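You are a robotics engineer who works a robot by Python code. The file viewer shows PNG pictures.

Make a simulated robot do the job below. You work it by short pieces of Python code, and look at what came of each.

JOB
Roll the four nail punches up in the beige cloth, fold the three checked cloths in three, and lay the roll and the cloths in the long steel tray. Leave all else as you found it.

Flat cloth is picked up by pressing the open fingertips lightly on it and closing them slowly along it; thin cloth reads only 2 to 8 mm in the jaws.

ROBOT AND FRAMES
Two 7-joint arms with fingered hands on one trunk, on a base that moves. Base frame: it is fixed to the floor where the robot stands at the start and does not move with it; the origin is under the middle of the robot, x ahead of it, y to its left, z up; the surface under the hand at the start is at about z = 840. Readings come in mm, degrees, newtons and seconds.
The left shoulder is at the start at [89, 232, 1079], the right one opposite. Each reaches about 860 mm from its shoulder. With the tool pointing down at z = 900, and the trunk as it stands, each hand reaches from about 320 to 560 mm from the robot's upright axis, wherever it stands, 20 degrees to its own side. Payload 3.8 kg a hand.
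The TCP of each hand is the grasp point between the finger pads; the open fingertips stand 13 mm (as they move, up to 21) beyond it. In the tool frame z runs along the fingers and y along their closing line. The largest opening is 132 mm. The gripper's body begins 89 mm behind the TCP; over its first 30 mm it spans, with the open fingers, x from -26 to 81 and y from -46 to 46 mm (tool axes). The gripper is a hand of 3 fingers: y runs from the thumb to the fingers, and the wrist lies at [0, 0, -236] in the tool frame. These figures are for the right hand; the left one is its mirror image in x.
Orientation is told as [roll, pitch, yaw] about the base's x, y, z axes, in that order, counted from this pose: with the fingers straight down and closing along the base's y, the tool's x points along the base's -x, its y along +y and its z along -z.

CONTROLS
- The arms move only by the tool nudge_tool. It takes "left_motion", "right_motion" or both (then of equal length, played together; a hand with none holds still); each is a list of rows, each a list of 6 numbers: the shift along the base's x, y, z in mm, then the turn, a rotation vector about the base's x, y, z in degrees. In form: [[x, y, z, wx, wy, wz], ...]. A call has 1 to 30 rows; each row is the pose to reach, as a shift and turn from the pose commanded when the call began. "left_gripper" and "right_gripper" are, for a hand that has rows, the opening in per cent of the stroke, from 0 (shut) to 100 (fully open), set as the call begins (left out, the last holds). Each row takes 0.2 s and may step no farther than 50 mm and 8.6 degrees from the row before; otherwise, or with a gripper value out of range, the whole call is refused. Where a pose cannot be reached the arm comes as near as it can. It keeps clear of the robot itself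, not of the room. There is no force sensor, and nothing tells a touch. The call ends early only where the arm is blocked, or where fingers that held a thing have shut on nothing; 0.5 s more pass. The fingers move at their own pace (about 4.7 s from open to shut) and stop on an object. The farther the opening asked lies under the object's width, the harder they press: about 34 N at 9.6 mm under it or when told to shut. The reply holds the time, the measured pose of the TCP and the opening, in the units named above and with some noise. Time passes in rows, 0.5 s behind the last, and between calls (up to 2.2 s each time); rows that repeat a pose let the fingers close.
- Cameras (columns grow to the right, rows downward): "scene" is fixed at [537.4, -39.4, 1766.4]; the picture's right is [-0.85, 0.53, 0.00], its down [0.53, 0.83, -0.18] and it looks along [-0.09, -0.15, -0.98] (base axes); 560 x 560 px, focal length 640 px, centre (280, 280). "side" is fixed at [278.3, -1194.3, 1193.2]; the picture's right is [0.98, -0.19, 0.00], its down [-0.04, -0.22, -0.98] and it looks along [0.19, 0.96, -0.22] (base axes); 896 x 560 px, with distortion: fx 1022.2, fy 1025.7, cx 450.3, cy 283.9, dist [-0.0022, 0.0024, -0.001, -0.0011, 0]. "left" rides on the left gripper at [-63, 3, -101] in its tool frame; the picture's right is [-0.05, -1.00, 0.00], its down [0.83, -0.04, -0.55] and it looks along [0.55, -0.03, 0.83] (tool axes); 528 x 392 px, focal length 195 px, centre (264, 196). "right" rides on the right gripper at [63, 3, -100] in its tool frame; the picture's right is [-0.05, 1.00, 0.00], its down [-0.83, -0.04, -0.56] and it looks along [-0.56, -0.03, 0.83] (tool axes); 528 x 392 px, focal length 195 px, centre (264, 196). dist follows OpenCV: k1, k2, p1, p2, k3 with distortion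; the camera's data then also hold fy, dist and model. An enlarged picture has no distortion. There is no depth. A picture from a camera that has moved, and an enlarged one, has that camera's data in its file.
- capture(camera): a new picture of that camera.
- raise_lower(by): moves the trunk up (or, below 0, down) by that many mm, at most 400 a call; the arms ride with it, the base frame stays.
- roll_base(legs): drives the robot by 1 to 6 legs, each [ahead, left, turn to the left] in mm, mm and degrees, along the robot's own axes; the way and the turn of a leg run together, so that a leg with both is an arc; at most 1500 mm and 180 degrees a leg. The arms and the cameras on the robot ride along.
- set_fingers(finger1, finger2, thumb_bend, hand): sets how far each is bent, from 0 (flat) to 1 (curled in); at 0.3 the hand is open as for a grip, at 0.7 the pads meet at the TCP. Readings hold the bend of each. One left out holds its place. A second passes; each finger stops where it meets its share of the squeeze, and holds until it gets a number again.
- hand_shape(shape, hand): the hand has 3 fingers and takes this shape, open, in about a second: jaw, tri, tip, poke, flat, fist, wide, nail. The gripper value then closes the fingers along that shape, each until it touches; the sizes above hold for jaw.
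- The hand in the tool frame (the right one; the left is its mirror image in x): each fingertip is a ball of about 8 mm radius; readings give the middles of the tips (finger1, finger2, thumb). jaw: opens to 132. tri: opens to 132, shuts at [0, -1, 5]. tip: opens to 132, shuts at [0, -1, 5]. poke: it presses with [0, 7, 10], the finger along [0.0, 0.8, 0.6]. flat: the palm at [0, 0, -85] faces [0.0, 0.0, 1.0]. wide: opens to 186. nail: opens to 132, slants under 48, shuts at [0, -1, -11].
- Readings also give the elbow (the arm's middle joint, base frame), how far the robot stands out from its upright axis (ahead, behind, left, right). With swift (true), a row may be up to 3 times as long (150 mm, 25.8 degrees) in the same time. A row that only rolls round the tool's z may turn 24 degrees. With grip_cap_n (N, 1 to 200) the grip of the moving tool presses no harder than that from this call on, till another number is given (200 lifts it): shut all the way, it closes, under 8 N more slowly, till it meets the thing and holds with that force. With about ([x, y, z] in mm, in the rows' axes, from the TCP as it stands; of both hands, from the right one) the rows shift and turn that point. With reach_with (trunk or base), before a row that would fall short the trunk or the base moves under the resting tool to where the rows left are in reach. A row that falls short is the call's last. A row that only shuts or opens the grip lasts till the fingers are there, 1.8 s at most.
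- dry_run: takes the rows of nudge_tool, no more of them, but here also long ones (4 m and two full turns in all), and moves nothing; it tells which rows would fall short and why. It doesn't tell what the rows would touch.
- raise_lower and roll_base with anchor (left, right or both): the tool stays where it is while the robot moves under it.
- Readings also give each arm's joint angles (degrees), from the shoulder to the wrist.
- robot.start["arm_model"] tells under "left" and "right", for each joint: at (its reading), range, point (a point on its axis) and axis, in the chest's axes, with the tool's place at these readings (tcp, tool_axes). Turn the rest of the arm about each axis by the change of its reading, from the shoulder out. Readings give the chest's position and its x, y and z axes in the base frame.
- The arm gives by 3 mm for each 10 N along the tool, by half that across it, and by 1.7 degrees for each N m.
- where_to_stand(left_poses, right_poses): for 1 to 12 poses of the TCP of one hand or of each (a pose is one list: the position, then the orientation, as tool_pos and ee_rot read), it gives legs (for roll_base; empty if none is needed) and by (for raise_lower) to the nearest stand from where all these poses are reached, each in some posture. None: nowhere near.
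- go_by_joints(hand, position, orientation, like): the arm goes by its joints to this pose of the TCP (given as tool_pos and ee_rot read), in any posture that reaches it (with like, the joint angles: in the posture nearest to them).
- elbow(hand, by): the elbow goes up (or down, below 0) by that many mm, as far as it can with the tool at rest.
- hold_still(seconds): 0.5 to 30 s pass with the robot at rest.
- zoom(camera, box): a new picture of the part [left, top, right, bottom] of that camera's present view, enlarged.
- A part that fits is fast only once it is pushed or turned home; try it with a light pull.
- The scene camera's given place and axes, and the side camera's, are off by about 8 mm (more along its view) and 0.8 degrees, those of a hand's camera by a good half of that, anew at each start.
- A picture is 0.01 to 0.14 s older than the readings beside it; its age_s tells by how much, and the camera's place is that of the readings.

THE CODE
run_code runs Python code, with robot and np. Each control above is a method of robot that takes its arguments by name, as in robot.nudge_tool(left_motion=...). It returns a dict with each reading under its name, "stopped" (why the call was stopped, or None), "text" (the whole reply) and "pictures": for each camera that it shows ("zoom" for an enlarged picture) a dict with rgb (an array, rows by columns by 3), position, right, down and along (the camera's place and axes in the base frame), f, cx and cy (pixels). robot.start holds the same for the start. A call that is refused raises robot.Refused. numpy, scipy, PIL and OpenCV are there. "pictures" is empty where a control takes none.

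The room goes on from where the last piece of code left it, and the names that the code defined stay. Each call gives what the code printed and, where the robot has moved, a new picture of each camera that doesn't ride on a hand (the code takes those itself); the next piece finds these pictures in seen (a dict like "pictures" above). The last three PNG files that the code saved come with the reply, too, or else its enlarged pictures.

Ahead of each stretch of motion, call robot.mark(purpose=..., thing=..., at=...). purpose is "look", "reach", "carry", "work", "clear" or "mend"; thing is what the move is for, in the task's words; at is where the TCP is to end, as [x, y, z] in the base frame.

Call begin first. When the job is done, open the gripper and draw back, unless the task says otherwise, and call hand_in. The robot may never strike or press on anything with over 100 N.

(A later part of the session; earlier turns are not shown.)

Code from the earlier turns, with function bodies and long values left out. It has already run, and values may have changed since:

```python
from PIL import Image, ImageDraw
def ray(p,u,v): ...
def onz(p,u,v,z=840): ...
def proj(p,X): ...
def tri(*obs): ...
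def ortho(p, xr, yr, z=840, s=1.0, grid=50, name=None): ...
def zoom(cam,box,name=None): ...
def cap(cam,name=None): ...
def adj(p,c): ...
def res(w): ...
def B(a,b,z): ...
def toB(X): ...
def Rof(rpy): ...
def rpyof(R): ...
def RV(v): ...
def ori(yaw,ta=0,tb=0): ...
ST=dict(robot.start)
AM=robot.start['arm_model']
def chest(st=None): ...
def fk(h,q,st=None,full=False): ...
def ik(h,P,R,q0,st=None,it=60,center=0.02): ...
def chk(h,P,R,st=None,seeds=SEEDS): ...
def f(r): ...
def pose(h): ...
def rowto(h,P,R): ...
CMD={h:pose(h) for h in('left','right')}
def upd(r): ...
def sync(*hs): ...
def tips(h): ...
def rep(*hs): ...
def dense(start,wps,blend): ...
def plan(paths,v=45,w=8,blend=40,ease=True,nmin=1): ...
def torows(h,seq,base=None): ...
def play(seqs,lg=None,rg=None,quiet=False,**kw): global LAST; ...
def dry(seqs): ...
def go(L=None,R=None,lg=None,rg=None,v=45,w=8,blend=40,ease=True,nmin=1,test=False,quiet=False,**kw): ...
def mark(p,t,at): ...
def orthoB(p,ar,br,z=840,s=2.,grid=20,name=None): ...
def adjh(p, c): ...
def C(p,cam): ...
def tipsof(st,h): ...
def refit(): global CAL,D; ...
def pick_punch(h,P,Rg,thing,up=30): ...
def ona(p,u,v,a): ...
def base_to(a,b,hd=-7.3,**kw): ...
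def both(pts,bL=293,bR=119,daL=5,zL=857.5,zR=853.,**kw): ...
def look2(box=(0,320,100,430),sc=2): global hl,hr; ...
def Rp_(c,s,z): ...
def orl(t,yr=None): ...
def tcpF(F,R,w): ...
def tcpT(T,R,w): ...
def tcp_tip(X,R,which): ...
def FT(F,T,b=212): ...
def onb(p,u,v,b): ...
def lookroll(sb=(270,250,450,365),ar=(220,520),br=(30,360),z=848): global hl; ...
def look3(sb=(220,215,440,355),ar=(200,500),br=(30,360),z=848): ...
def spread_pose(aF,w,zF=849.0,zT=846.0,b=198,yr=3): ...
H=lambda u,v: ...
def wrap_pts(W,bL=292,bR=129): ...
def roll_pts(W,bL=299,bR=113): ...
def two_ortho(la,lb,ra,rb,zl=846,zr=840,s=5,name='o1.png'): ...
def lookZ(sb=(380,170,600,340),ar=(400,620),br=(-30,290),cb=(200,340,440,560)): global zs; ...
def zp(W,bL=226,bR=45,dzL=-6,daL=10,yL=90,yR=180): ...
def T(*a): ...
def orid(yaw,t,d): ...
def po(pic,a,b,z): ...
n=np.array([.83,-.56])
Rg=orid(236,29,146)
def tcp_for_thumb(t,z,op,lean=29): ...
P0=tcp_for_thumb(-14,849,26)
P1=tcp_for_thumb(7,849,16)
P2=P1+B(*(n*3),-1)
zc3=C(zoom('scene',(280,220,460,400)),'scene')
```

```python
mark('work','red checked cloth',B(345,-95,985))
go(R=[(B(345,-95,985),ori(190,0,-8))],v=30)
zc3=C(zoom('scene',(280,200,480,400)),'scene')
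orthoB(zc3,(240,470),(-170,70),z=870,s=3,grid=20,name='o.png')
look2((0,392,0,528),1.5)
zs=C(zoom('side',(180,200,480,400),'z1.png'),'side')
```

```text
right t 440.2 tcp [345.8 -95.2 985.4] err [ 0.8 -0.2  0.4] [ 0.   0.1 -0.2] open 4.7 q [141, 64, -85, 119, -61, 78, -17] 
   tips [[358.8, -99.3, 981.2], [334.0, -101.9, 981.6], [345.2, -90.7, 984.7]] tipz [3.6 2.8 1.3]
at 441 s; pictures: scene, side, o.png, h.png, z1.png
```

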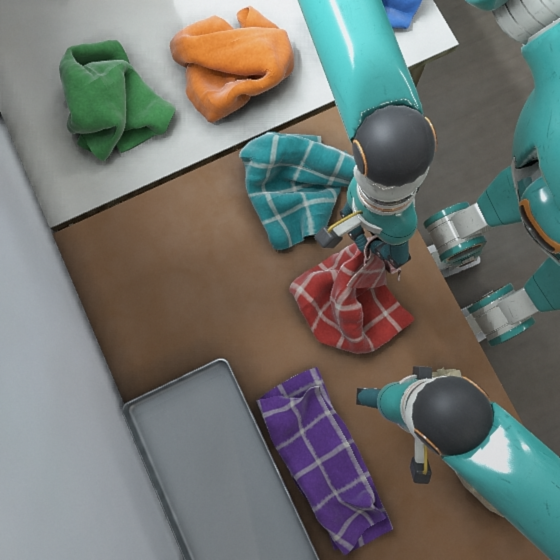

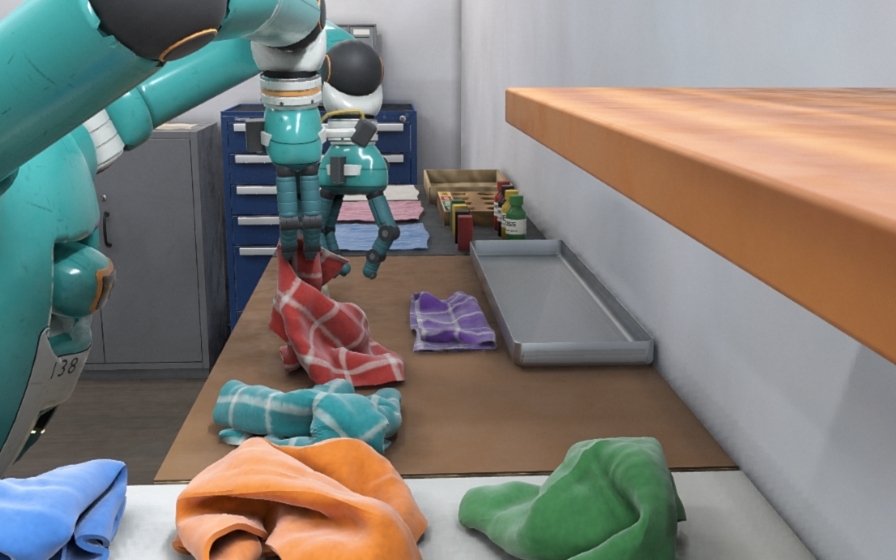

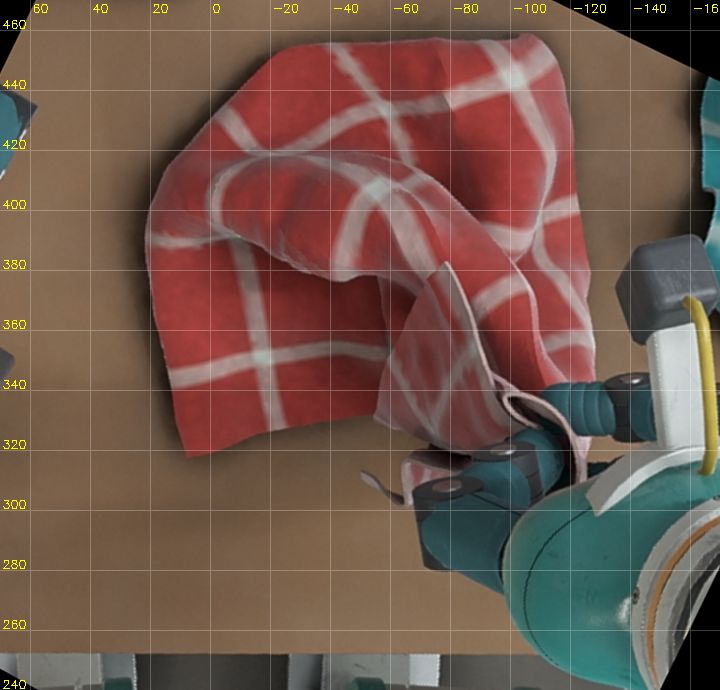

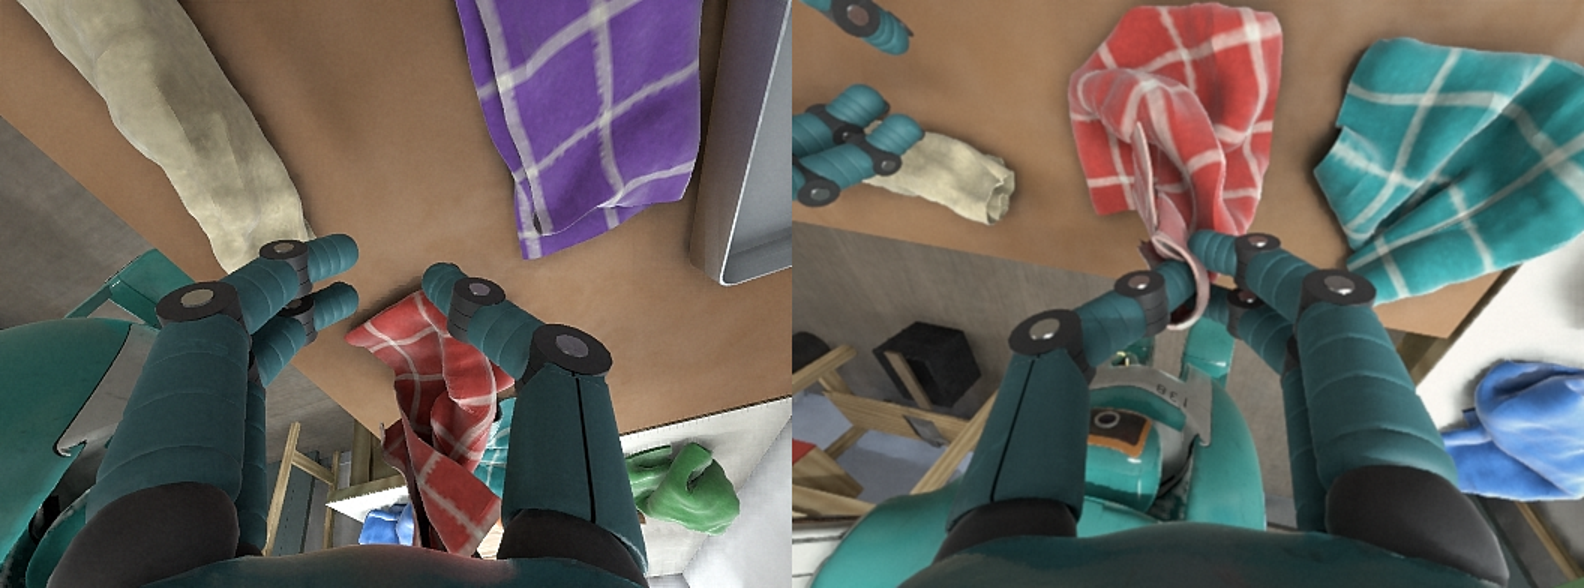

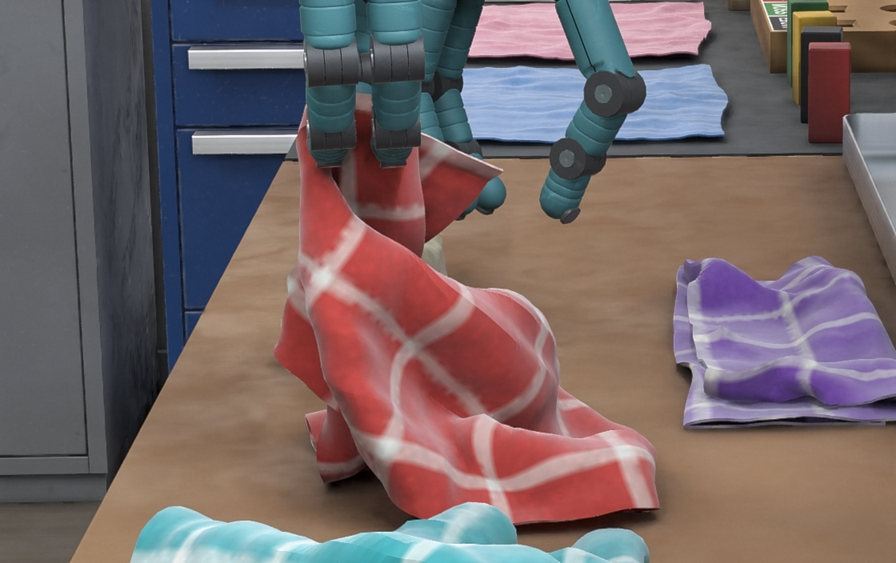

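```python
zl=C(zoom('left',(200,180,400,392),'z.png'),'left')
zr=C(zoom('right',(170,60,350,240),'z2.png'),'right')
zc4=C(zoom('scene',(335,215,435,315),'z3.png'),'scene')
```

```text
at 441 s; pictures: z.png, z2.png, z3.png
```

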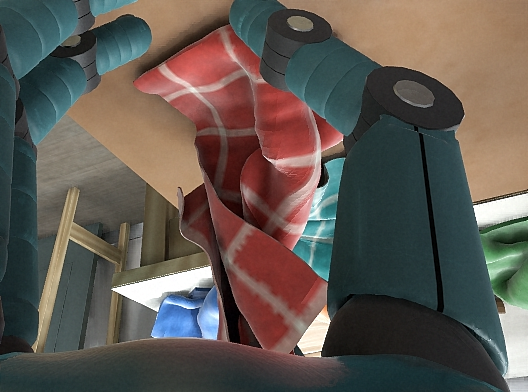

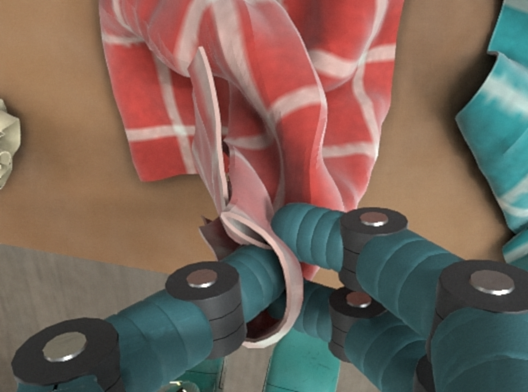

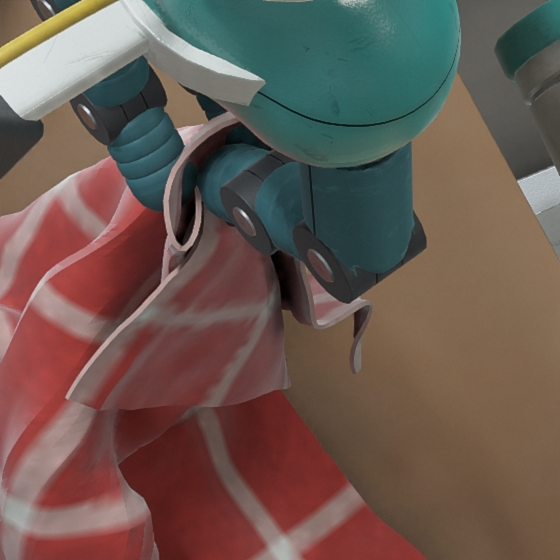

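```python
for nm,o in {'R1':[(zc4,68,398),(zr,201,47),(zs,503,171),(zl,289,352)],'R1b':[(zc4,68,398),(zr,201,47),(zs,503,171)],'R1fold':[(zc4,290,387),(zl,204,173)],'R5':[(zc4,358,372),(zl,179,188)],'R5s':[(zc4,358,372),(zs,275,355)],'R5t':[(zl,179,188),(zs,275,355)],'R4':[(zr,139,181),(zl,134,83)],'pleat':[(zc4,178,250),(zr,222,215)]}.items():
    X,r=tri(*o);print(nm,toB(X),r)
zs3=C(zoom('side',(255,230,375,385),'z1.png'),'side')
```

```text
R1 [391.8 -65.6 977.5] [8.2, 8.1, 11.5, 25.3]
R1b [398.2 -66.  967.7] [0.9, 1.0, 0.4]
R1fold [336.5 -52.2 896.4] [1.0, 1.0]
R5 [320.9 -47.3 904.4] [0.2, 0.2]
R5s [312.5 -48.7 890.7] [4.6, 4.6]
R5t [310.9 -64.  895.1] [1.4, 1.4]
R4 [311.4   2.8 848.3] [1.5, 1.5]
pleat [366.3 -80.7 996.6] [0.1, 0.1]
at 441 s; pictures: z1.png
```

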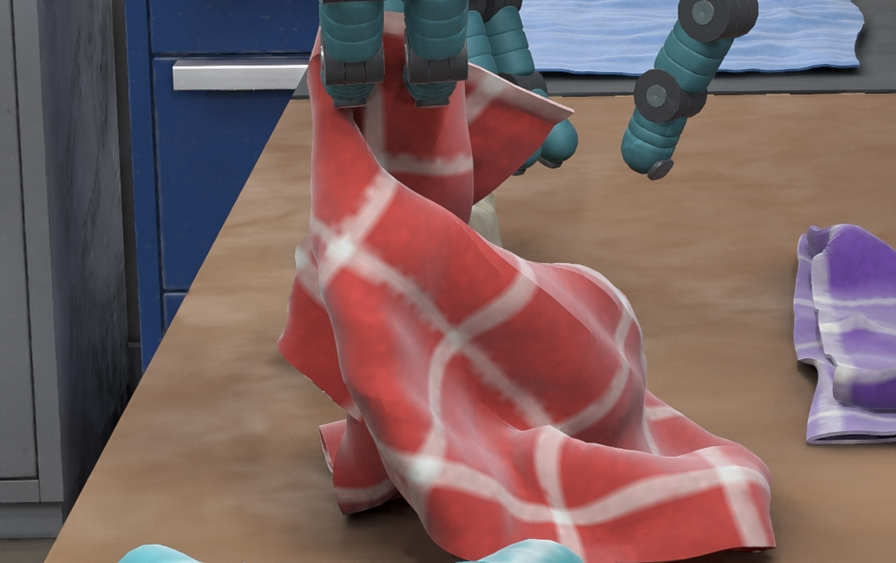

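```python
pR,RR=pose('right');r1=RR.T@(B(398.2,-66,967.7)-pR);print(r1)
PR=B(385,-125,1000);Rn=ori(250,0,-28)
R1p=PR+Rn@r1;print('R1 pred',toB(R1p))
RL=ori(90,0,42)
PL=R1p-RL[:,2]*55
s=go(R=[(PR,Rn)],L=[(PL,RL)],test=True);print(toB(PL))
```

```text
[ 56.2 -17.2  21.5]
R1 pred [ 388.1  -63.1 1008.5]
10 rows every row is in reach
[ 388.1  -26.3 1049.4]
at 441 s; pictures: scene, side
```

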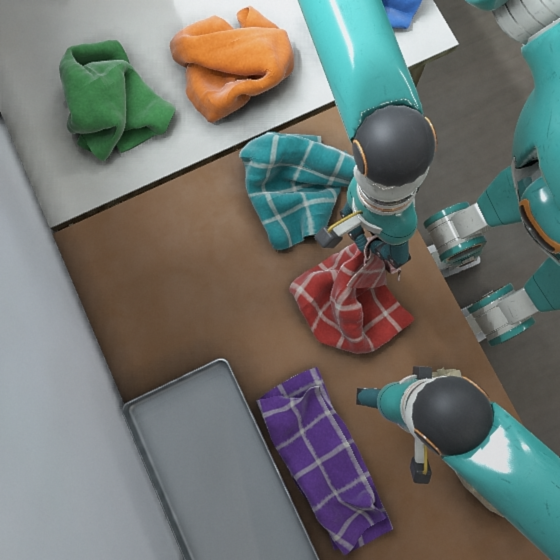

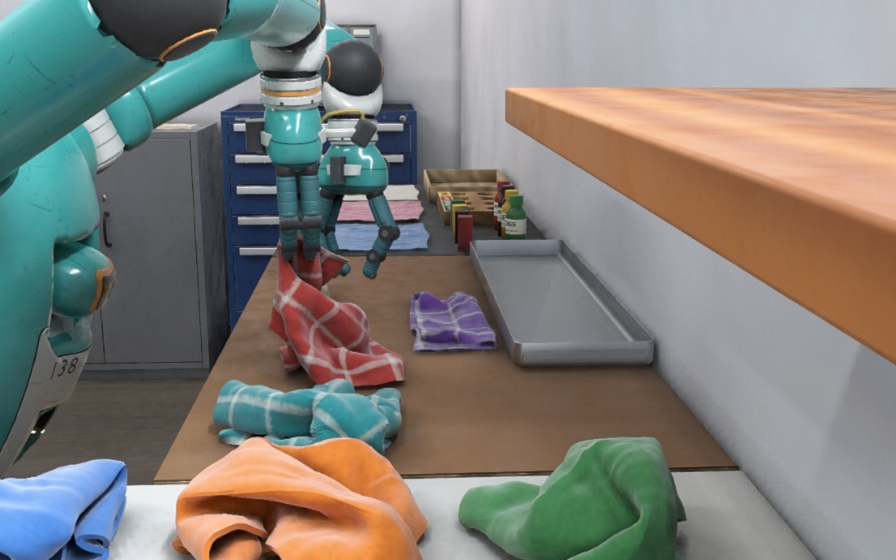

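```python
mark('reach','red checked cloth',R1p)
RL=ori(90,0,45)
go(R=[(PR,Rn)],L=[(B(388,-15,1030),RL)],lg=34)
zl=C(zoom('left',(144,100,384,280),'z.png'),'left')
zr=C(zoom('right',(144,40,384,240),'z2.png'),'right')
zs=C(zoom('side',(240,170,440,380),'z1.png'),'side')
```

```text
left t 443.0 tcp [ 387.8  -15.7 1029.4] err [-0.2 -0.7 -0.6] [-0.  -0.1 -0. ] open 35.0 q [134, 79, -87, 118, -46, 47, 58] 
   tips [[362.5, -10.4, 1017.0], [362.5, -28.3, 1034.5], [413.5, -19.0, 1026.3]] tipz [5.  5.3 4.5]
right t 443.0 tcp [ 386.  -125.4  999.9] err [ 1.  -0.4 -0.1] [-0.1  0.  -0.2] open 4.6 q [123, 79, -72, 118, -58, 70, -93] 
   tips [[396.5, -115.8, 1000.9], [386.2, -136.2, 991.0], [381.4, -123.5, 1000.3]] tipz [3.6 2.8 0.5]
at 443 s; pictures: scene, side, z.png, z2.png, z1.png
```

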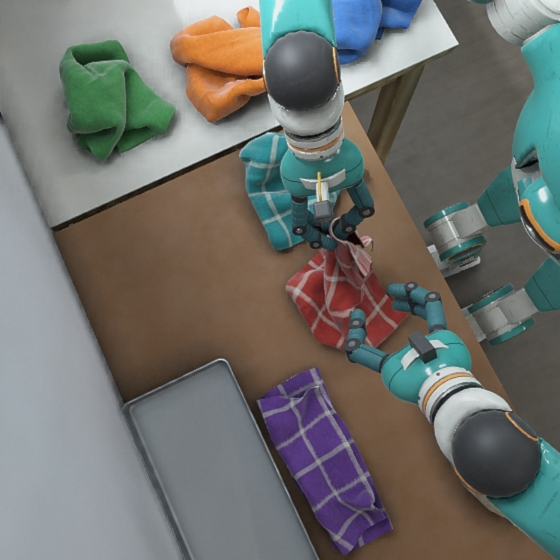

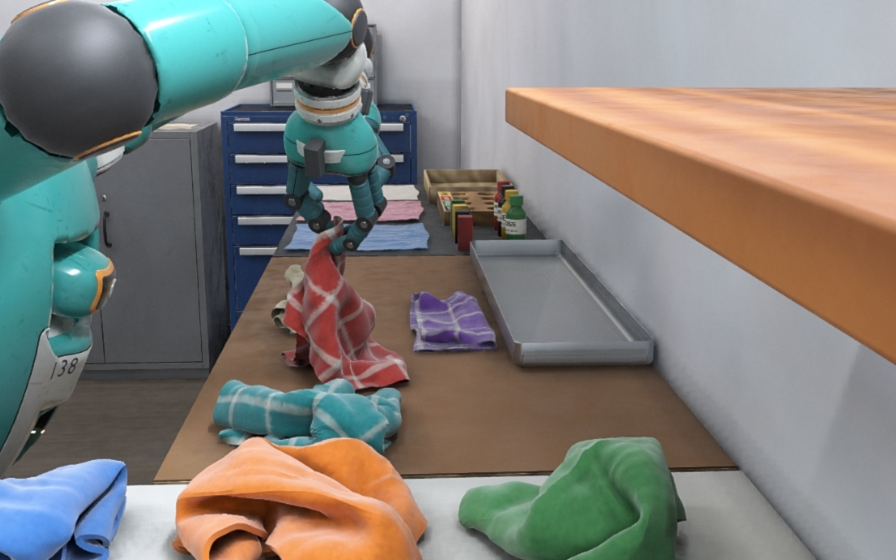

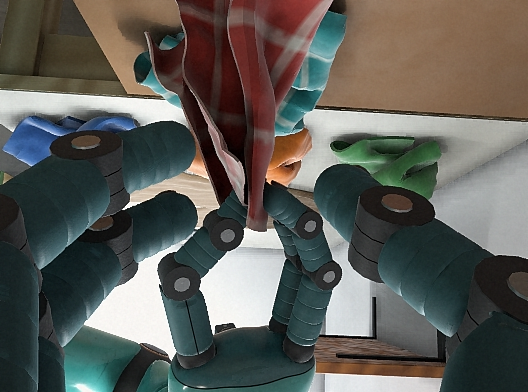

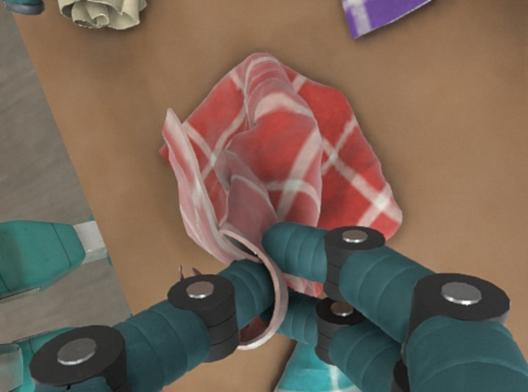

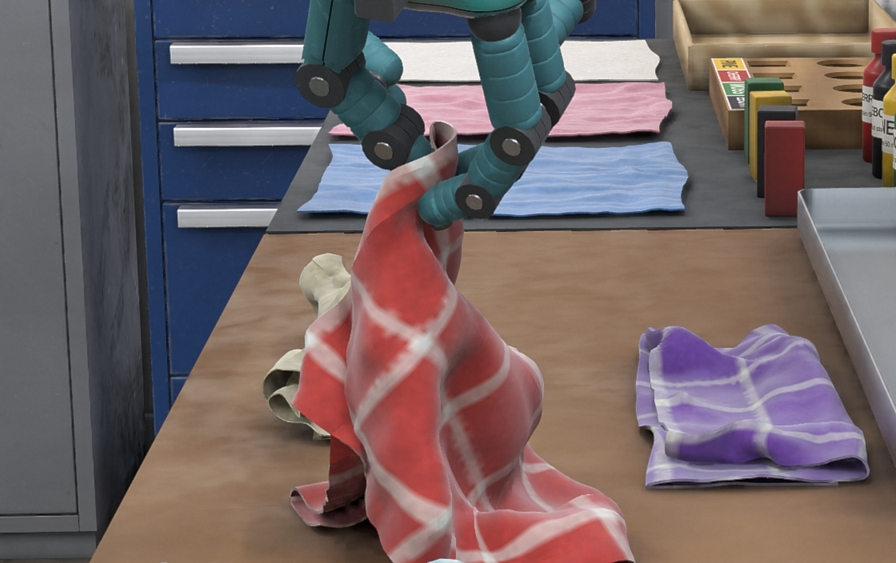

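```python
zc4=C(zoom('scene',(310,210,410,310),'z3.png'),'scene')
zl=C(zoom('left',(180,90,320,220),'z.png'),'left')
zr=C(zoom('right',(180,70,300,180),'z2.png'),'right')
```

```text
at 443 s; pictures: z3.png, z.png, z2.png
```

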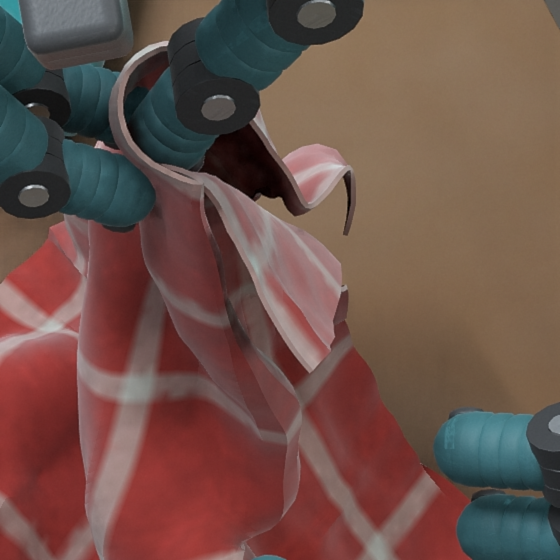

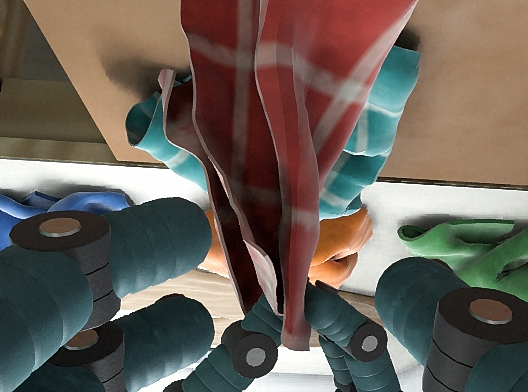

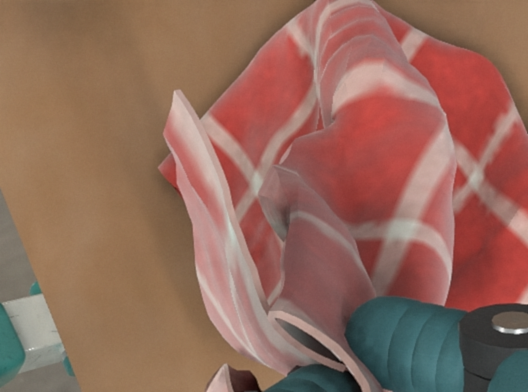

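```python
X,r=tri((zc4,313,372),(zr,177,90));print('R1',toB(X),r,proj(zl,X))
R1=X
X,r=tri((zc4,313,372),(zr,177,90),(zl,205,148));print('R1',toB(X),r)
X,r=tri((zc4,203,185),(zr,270,315));print('pleat',toB(X),r,proj(zl,X))
X,r=tri((zc4,262,270),(zr,232,232));print('cross',toB(X),r,proj(zl,X))
X,r=tri((zc4,341,268),(zl,195,100));print('long',toB(X),r,proj(zr,X))
X,r=tri((zc4,347,235),(zl,168,70));print('R5',toB(X),r,proj(zs,X))
```

```text
R1 [377.6 -62.1 999.3] [0.0, 0.0] [259.8 233.5]
R1 [368.9 -57.6 978.2] [8.3, 6.1, 8.1]
pleat [ 384.1 -106.5 1019.4] [0.1, 0.1] [279.8 330.5]
cross [377.  -87.5 997.9] [0.1, 0.1] [261.1 255.7]
long [349.8 -88.2 942.2] [1.3, 1.3] [215.1 307. ]
R5 [339.  -97.2 924.7] [0.4, 0.4] [320.8 369.6]
at 443 s; pictures: none, as the robot has not moved
```

```python
PL=B(373,-77,999);mark('reach','red checked cloth',PL)
RL=ori(90,0,45)
go(L=[(B(375,-45,1015),RL),(PL,RL)],lg=28,v=25)
zl=C(zoom('left',(164,100,364,260),'z.png'),'left')
zc4=C(zoom('scene',(310,210,410,310),'z3.png'),'scene')
```

```text
left t 444.8 tcp [373.7 -77.  998.6] err [ 0.7 -0.  -0.4] [-0.  -0.1 -0. ] open 28.1 q [137, 69, -92, 120, -54, 37, 68] 
   tips [[351.7, -72.3, 986.5], [352.0, -88.6, 1003.0], [396.6, -79.6, 995.4]] tipz [5.2 5.  4.1]
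at 445 s; pictures: scene, side, z.png, z3.png
```

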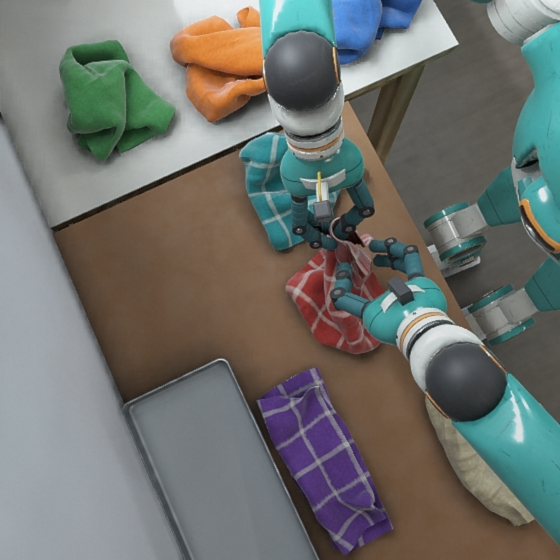

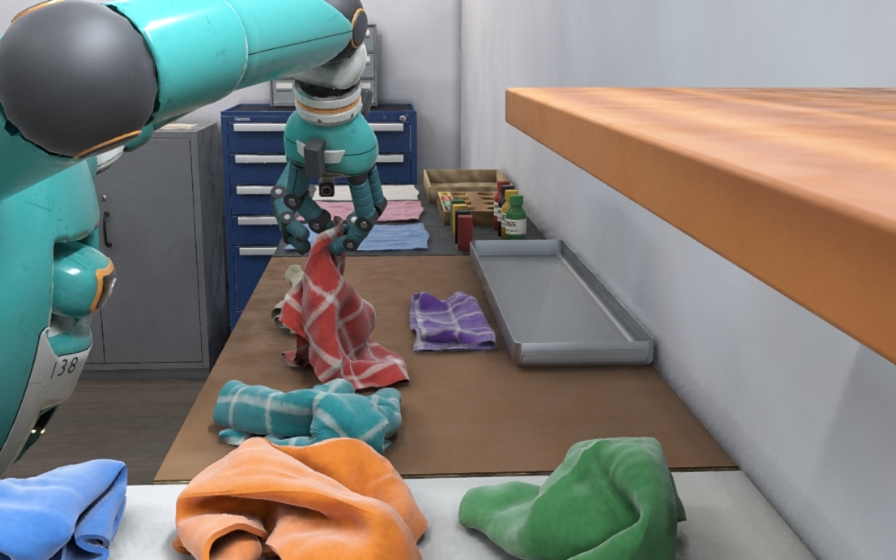

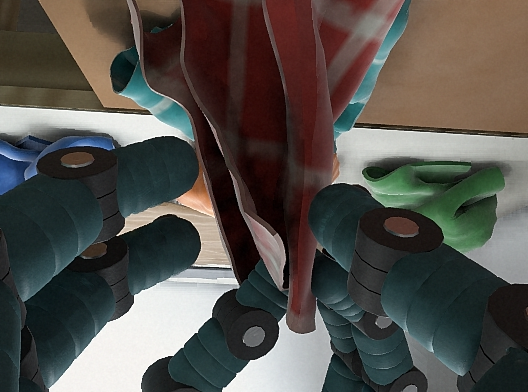

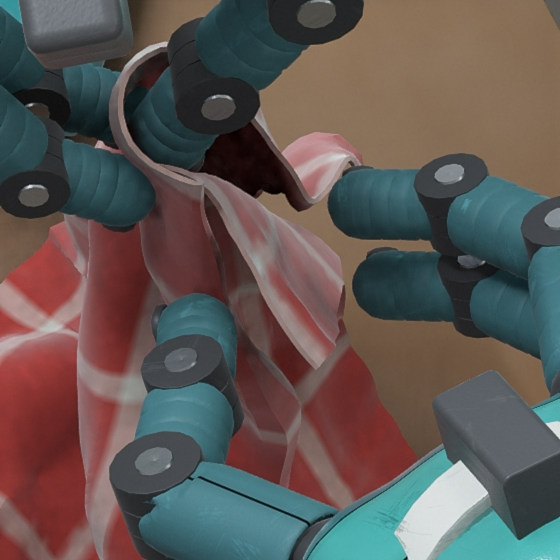

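```python
play({'left':[(PL,RL)]*2},lg=0,grip_cap_n=22)
zc4=C(zoom('scene',(310,210,410,310),'z3.png'),'scene')
```

```text
left t 447.0 tcp [373.4 -77.2 998.8] err [ 0.4 -0.2 -0.2] [-0.  -0.1 -0.1] open 0.0 q [137, 69, -92, 120, -54, 37, 68] 
   tips [[370.9, -73.1, 985.0], [368.6, -90.2, 1002.5], [378.8, -80.6, 995.0]] tipz [6.9 6.6 5.1]
at 447 s; pictures: scene, side, z3.png
```

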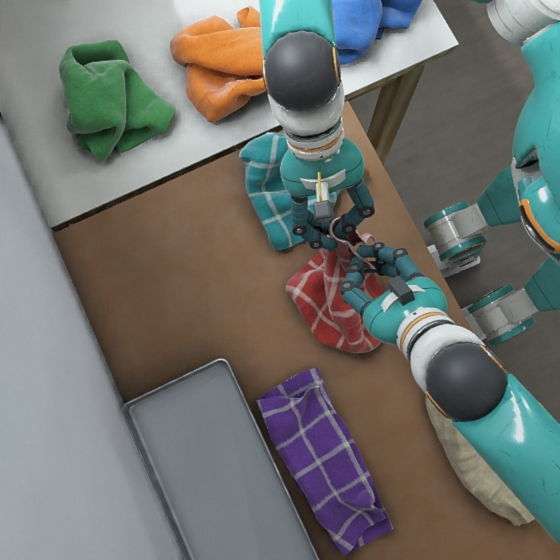

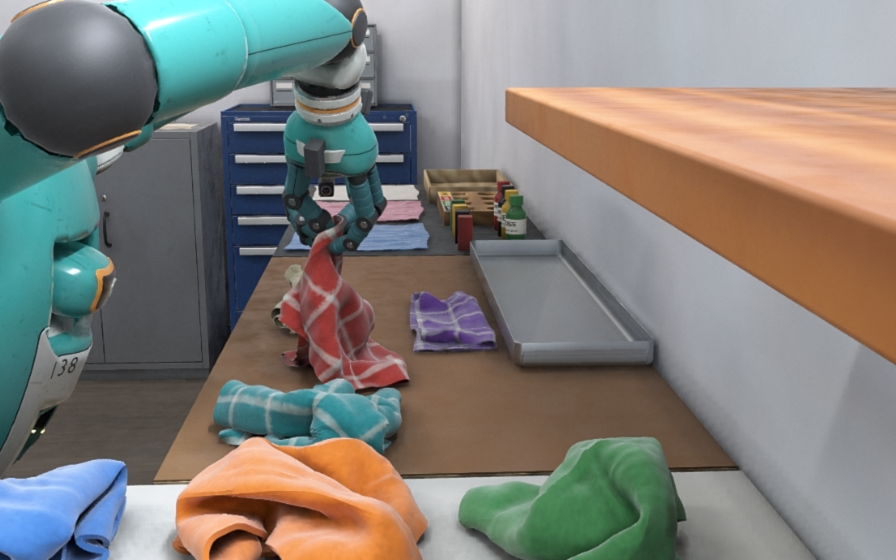

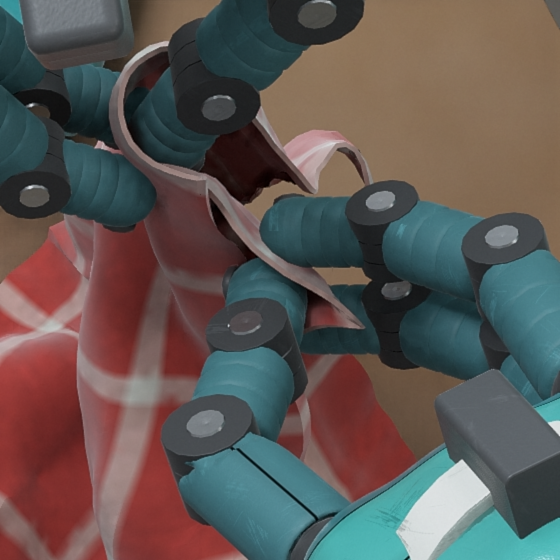

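```python
mark('work','red checked cloth',B(385,-40,1150))
sR=plan({'right':[(B(387,-150,1035),ori(255,0,-32)),(B(385,-215,1020),ori(265,0,-50))],'left':[(B(378,-50,1030),ori(90,0,42)),(B(385,-40,1150),ori(90,0,30))]},30,8,40,True,1)
for h in sR: sR[h]=[CMD[h]]*3+sR[h]
print(dry(sR))
play(sR,rg=36)
zr=C(zoom('right',(64,30,464,330),'z2.png'),'right')
zs=C(zoom('side',(200,100,480,400),'z1.png'),'side')
zc4=C(zoom('scene',(280,180,440,340),'z3.png'),'scene')
```

```text
every row is in reach
right t 450.3 tcp [ 385.9 -215.9 1019.6] err [ 0.9 -0.9 -0.4] [-0.1 -0.3 -0.1] open 35.4 q [104, 102, -64, 116, -32, 62, -144] 
   tips [[412.7, -205.5, 1023.3], [409.9, -221.4, 1005.8], [359.9, -209.7, 1018.5]] tipz [5.7 4.8 5.3]
left t 450.3 tcp [ 384.9  -40.6 1150.2] err [-0.1 -0.6  0.2] [-0.  -0.3  0.1] open 0.0 q [154, 64, -87, 97, -41, 74, 68] 
   tips [[383.1, -33.6, 1138.6], [380.1, -54.2, 1150.4], [390.3, -42.9, 1145.7]] tipz [6.5 6.6 5.1]
at 451 s; pictures: scene, side, z2.png, z1.png, z3.png
```

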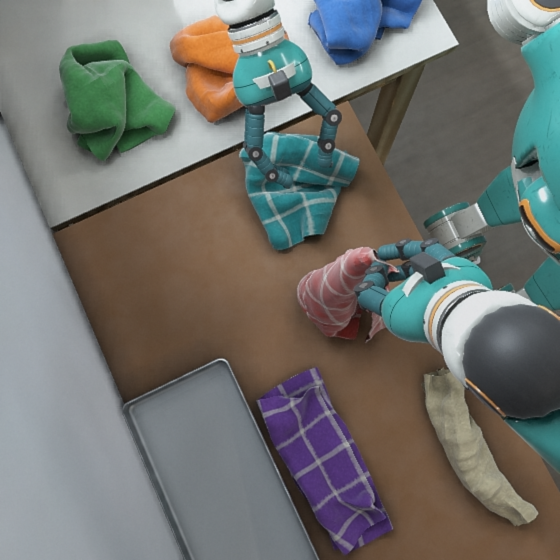

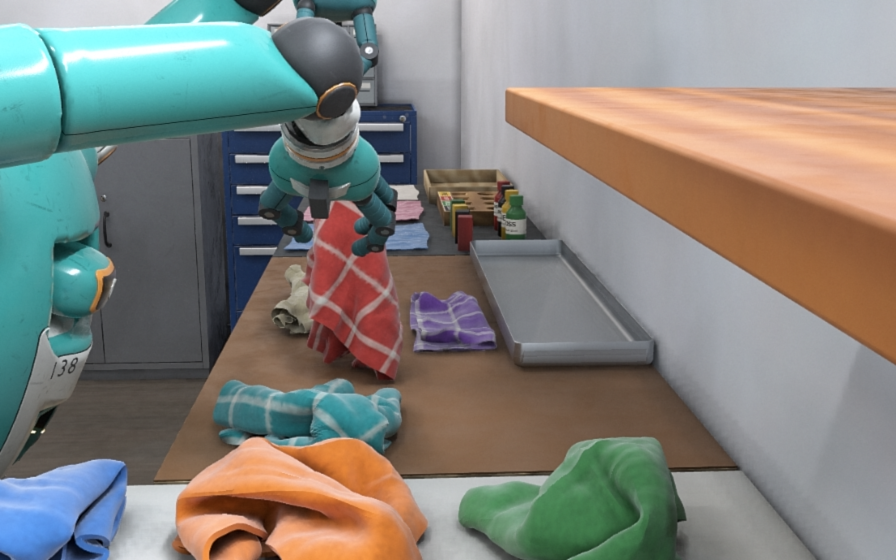

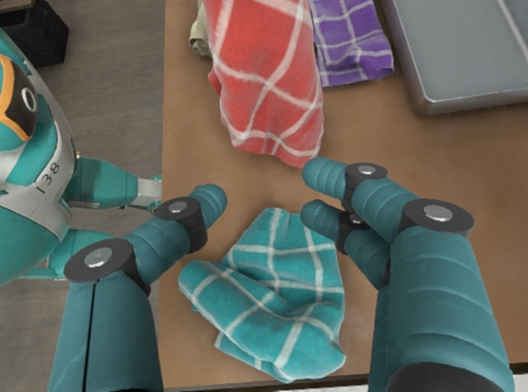

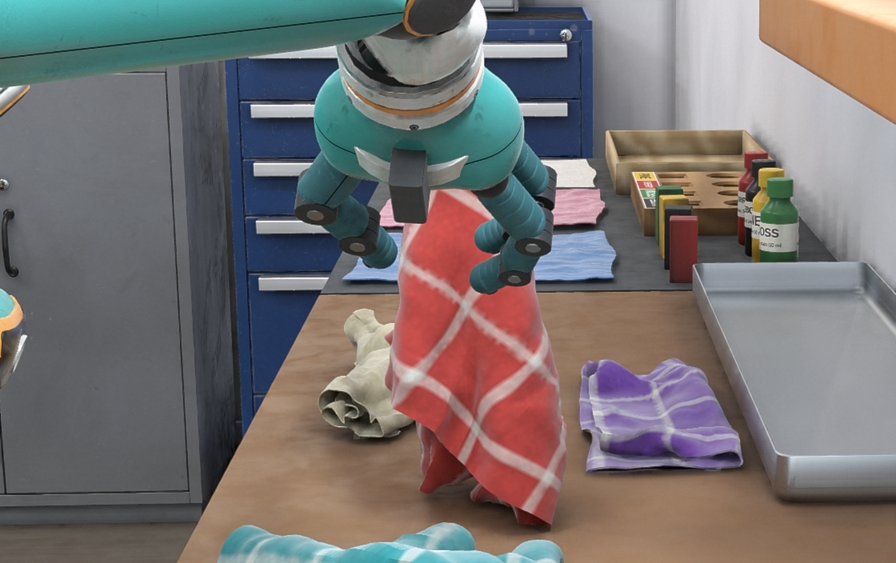

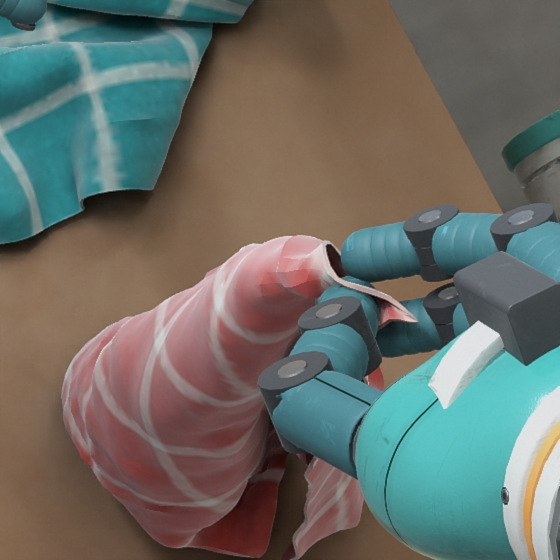

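```python
zl=C(zoom('left',(144,60,384,300),'z.png'),'left')
zr=C(zoom('right',(180,0,340,170),'z2.png'),'right')
zs=C(zoom('side',(280,220,420,390),'z1.png'),'side')
```

```text
at 454 s; pictures: z.png, z2.png, z1.png
```

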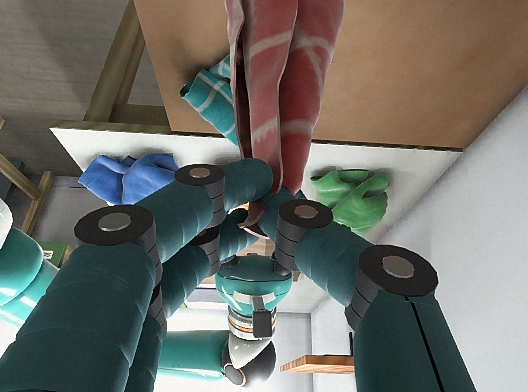

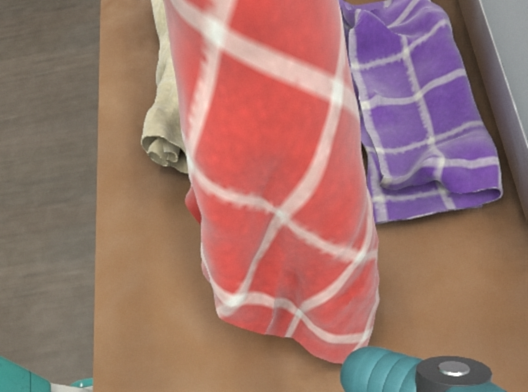

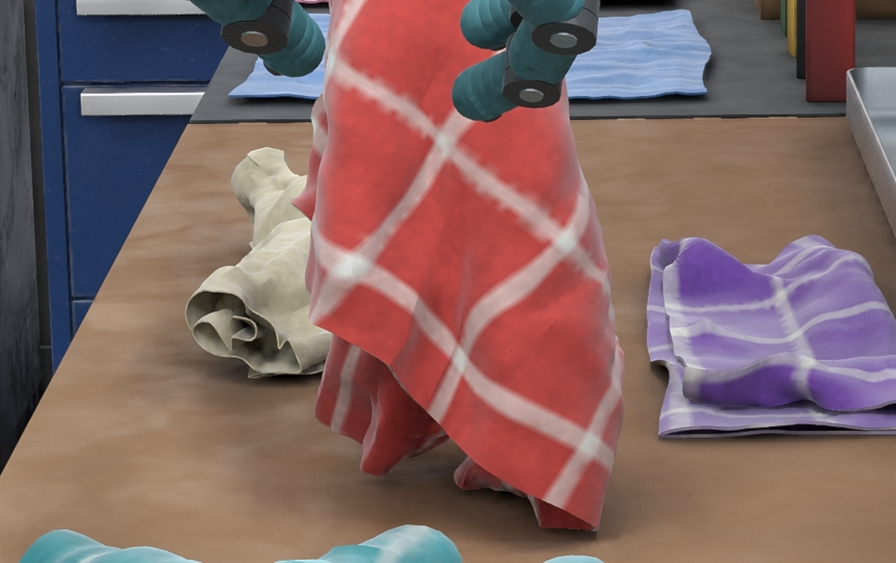

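```python
zl=C(zoom('left',(190,0,350,130),'z.png'),'left')
zc4=C(zoom('scene',(320,280,400,360),'z3.png'),'scene')
```

```text
at 455 s; pictures: z.png, z3.png
```

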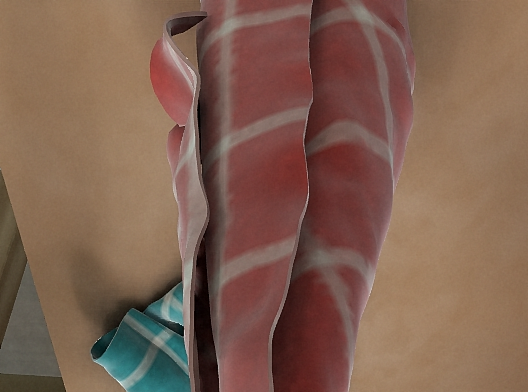

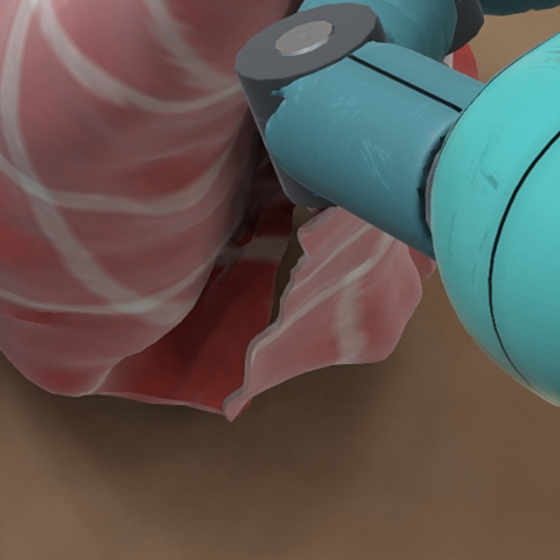

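```python
X,r=tri((zc4,226,412),(zl,206,14));print('R5',toB(X),r,proj(zs,X));R5=X
X,r=tri((zc4,388,358),(zs,293,205));print('bulge',toB(X),r,proj(zl,X))
print(toB(onb(zs,600,530,-70)),toB(onb(zs,312,322,-70)),toB(onb(zs,372,472,0)))
print(ST['chest position'],ST['trunk travel left (down, up)'],AM['right']['range'],AM['left']['range'])
for yl in(180,200):
    s=go(L=[(B(530,-110,1180),ori(yl,-25,15))],R=[(B(400,-190,1010),ori(215,-45,-25))],test=True)
```

```text
R5 [397.1  -9.7 972.4] [27.4, 27.4] [447.1  89.2]
bulge [364.1  -0.7 926.8] [20.9, 20.9] [ 190.8 -131.1]
[452.5 -12.6 834.3] [359.9 -24.5 907. ] [365.4  46.8 833.8]
[-10.8, -34.9, 1065.4] [-366.0, 116.0] [[-66.0, 170.0], [-23.0, 147.0], [-147.0, 147.0], [2.0, 144.0], [-164.0, 164.0], [-115.0, 115.0], [-172.0, 172.0]] [[-66.0, 170.0], [-23.0, 147.0], [-147.0, 147.0], [2.0, 144.0], [-164.0, 164.0], [-115.0, 115.0], [-172.0, 172.0]]
13 rows right hand would fall short: row 11, 12, 13 (row 11: joint 4 at its end (1 is at the shoulder); short by 2.0 mm and 4.0 degrees; another posture of the arm reaches the last pose; with reach_with the robot looks for a place from which the rows are in reach)
16 rows right hand would fall short: row 14, 15, 16 (row 14: joint 4 at its end (1 is at the shoulder); short by 3.0 mm and 5.0 degrees; another posture of the arm reaches the last pose; with reach_with the robot looks for a place from which the rows are in reach)
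at 455 s; pictures: scene, side
```

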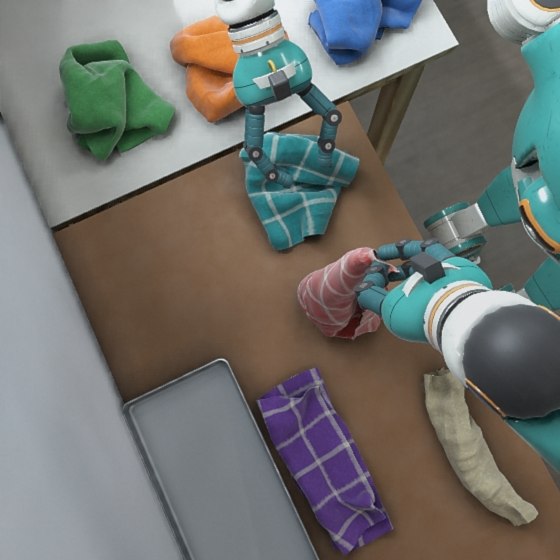

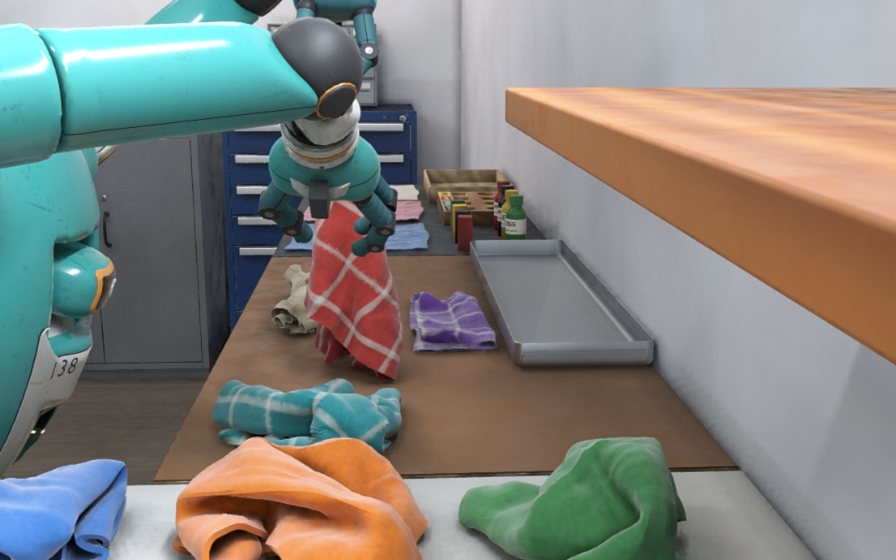

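```python
zl=C(zoom('left',(170,0,370,150),'z.png'),'left')
zc4=C(zoom('scene',(310,260,410,360),'z3.png'),'scene')
zs=C(zoom('side',(280,220,420,390)),'side')
for z in(860,880,900,920,940,960,980,1000):
    X=onz(zl,202,10,z);print(z,toB(X),proj(zs,X),proj(zc4,X))
Image.fromarray(zs['rgb']).save('z1.png')
```

```text
860 [358.8 -57.2 860. ] [333.  448.7] [318.  181.5]
880 [360.2 -50.2 880. ] [337.1 385.1] [336.  195.2]
900 [361.6 -43.2 900. ] [341.2 321.7] [354.8 209.5]
920 [363.  -36.3 920. ] [345.3 258.6] [374.6 224.6]
940 [364.5 -29.3 940. ] [349.4 195.7] [395.4 240.4]
960 [365.9 -22.3 960. ] [353.5 133.1] [417.3 257. ]
980 [367.3 -15.3 980. ] [357.5  70.7] [440.3 274.5]
1000 [ 368.7   -8.4 1000. ] [361.5   8.7] [464.5 292.9]
at 455 s; pictures: z.png, z3.png, z1.png
```

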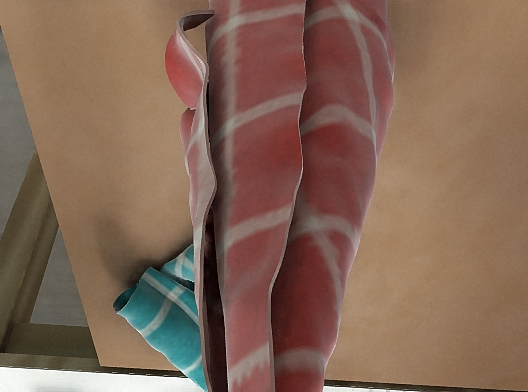

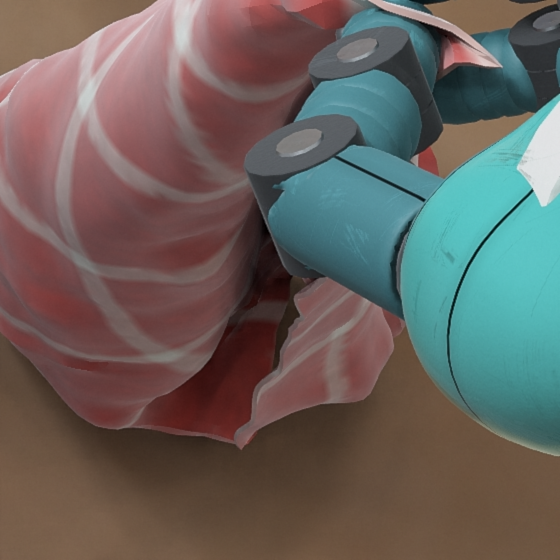

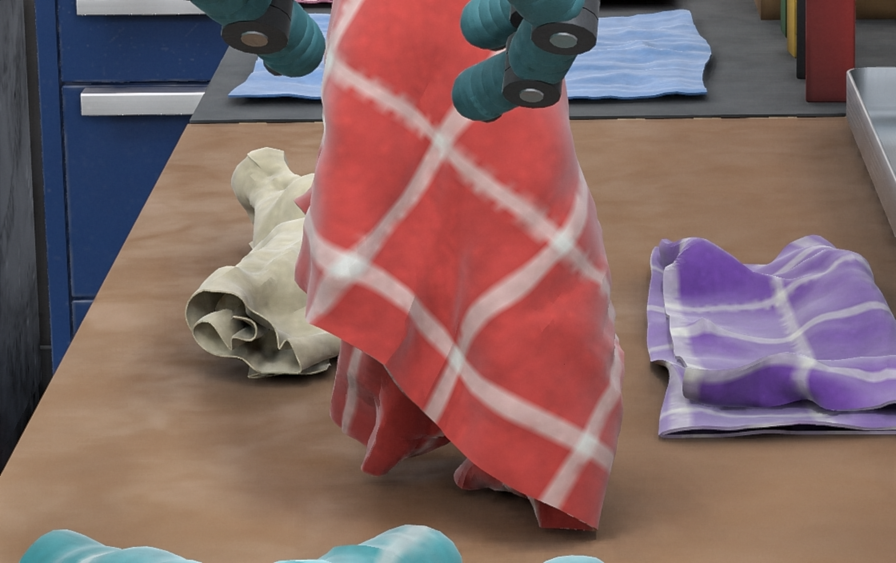

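```python
s=go(L=[(B(555,-120,1190),ori(185,-25,18))],R=[(B(435,-145,1015),ori(190,-52,-8))],test=True)
```

```text
14 rows right hand would fall short: row 11 (row 11: joint 4, 6 at its end (1 is at the shoulder); short by 3.0 mm and 3.0 degrees; another posture of the arm reaches the last pose; with reach_with the robot looks for a place from which the rows are in reach)
at 455 s; pictures: scene, side
```

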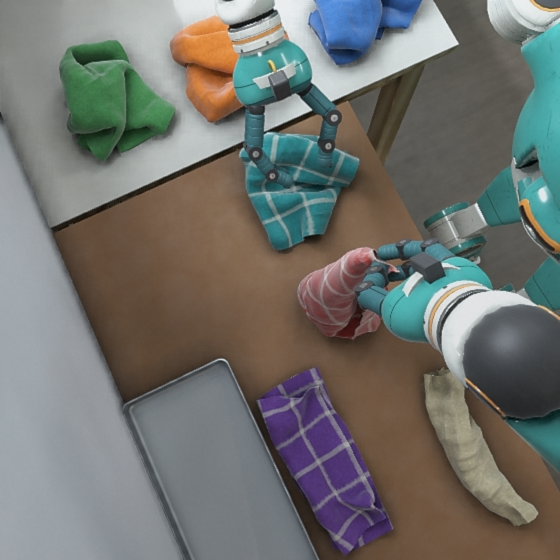

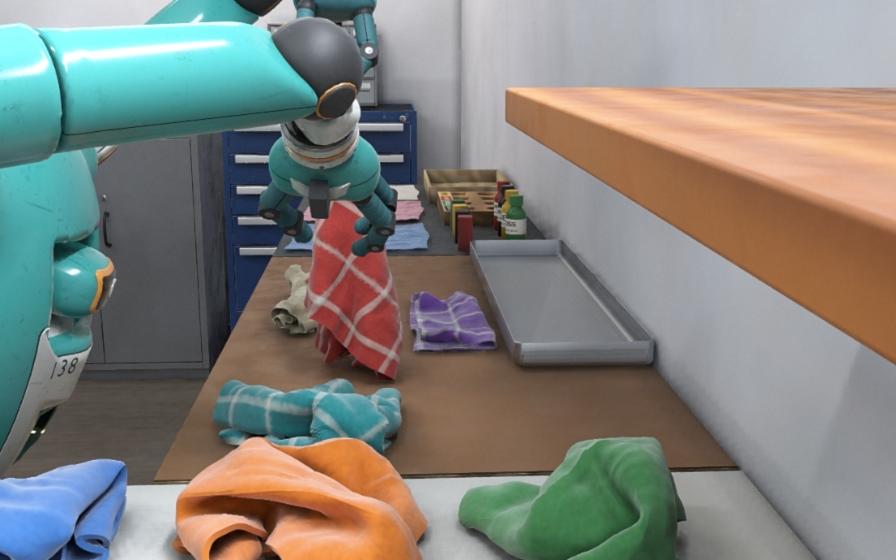

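```python
mark('reach','red checked cloth',B(505,-120,975))
go(L=[(B(555,-120,1190),ori(185,-27,12))],R=[(B(430,-190,1015),ori(225,-25,-25)),(B(445,-160,1005),ori(190,-43,-6))],w=7)
zr=C(zoom('right',(104,0,424,260),'z2.png'),'right')
zs=C(zoom('side',(340,140,600,390),'z1.png'),'side')
zc4=C(zoom('scene',(150,240,330,420),'z3.png'),'scene')
```

```text
left t 458.1 tcp [ 555.6 -120.7 1190.5] err [ 0.6 -0.7  0.5] [-0.1 -0.1  0.1] open 0.0 q [159, 31, -95, 53, -64, 80, 152] 
   tips [[547.8, -126.4, 1180.6], [568.5, -125.3, 1192.1], [558.5, -118.3, 1185.1]] tipz [6.2 5.3 5.5]
right t 458.1 tcp [ 445.6 -160.6 1005.3] err [ 0.6 -0.6  0.3] [-0.1 -0.   0. ] open 35.4 q [126, 75, -72, 138, -111, 84, -6] 
   tips [[462.1, -184.0, 1009.9], [444.4, -186.5, 994.2], [445.6, -134.1, 1001.4]] tipz [5.7 4.8 5.3]
at 459 s; pictures: scene, side, z2.png, z1.png, z3.png
```

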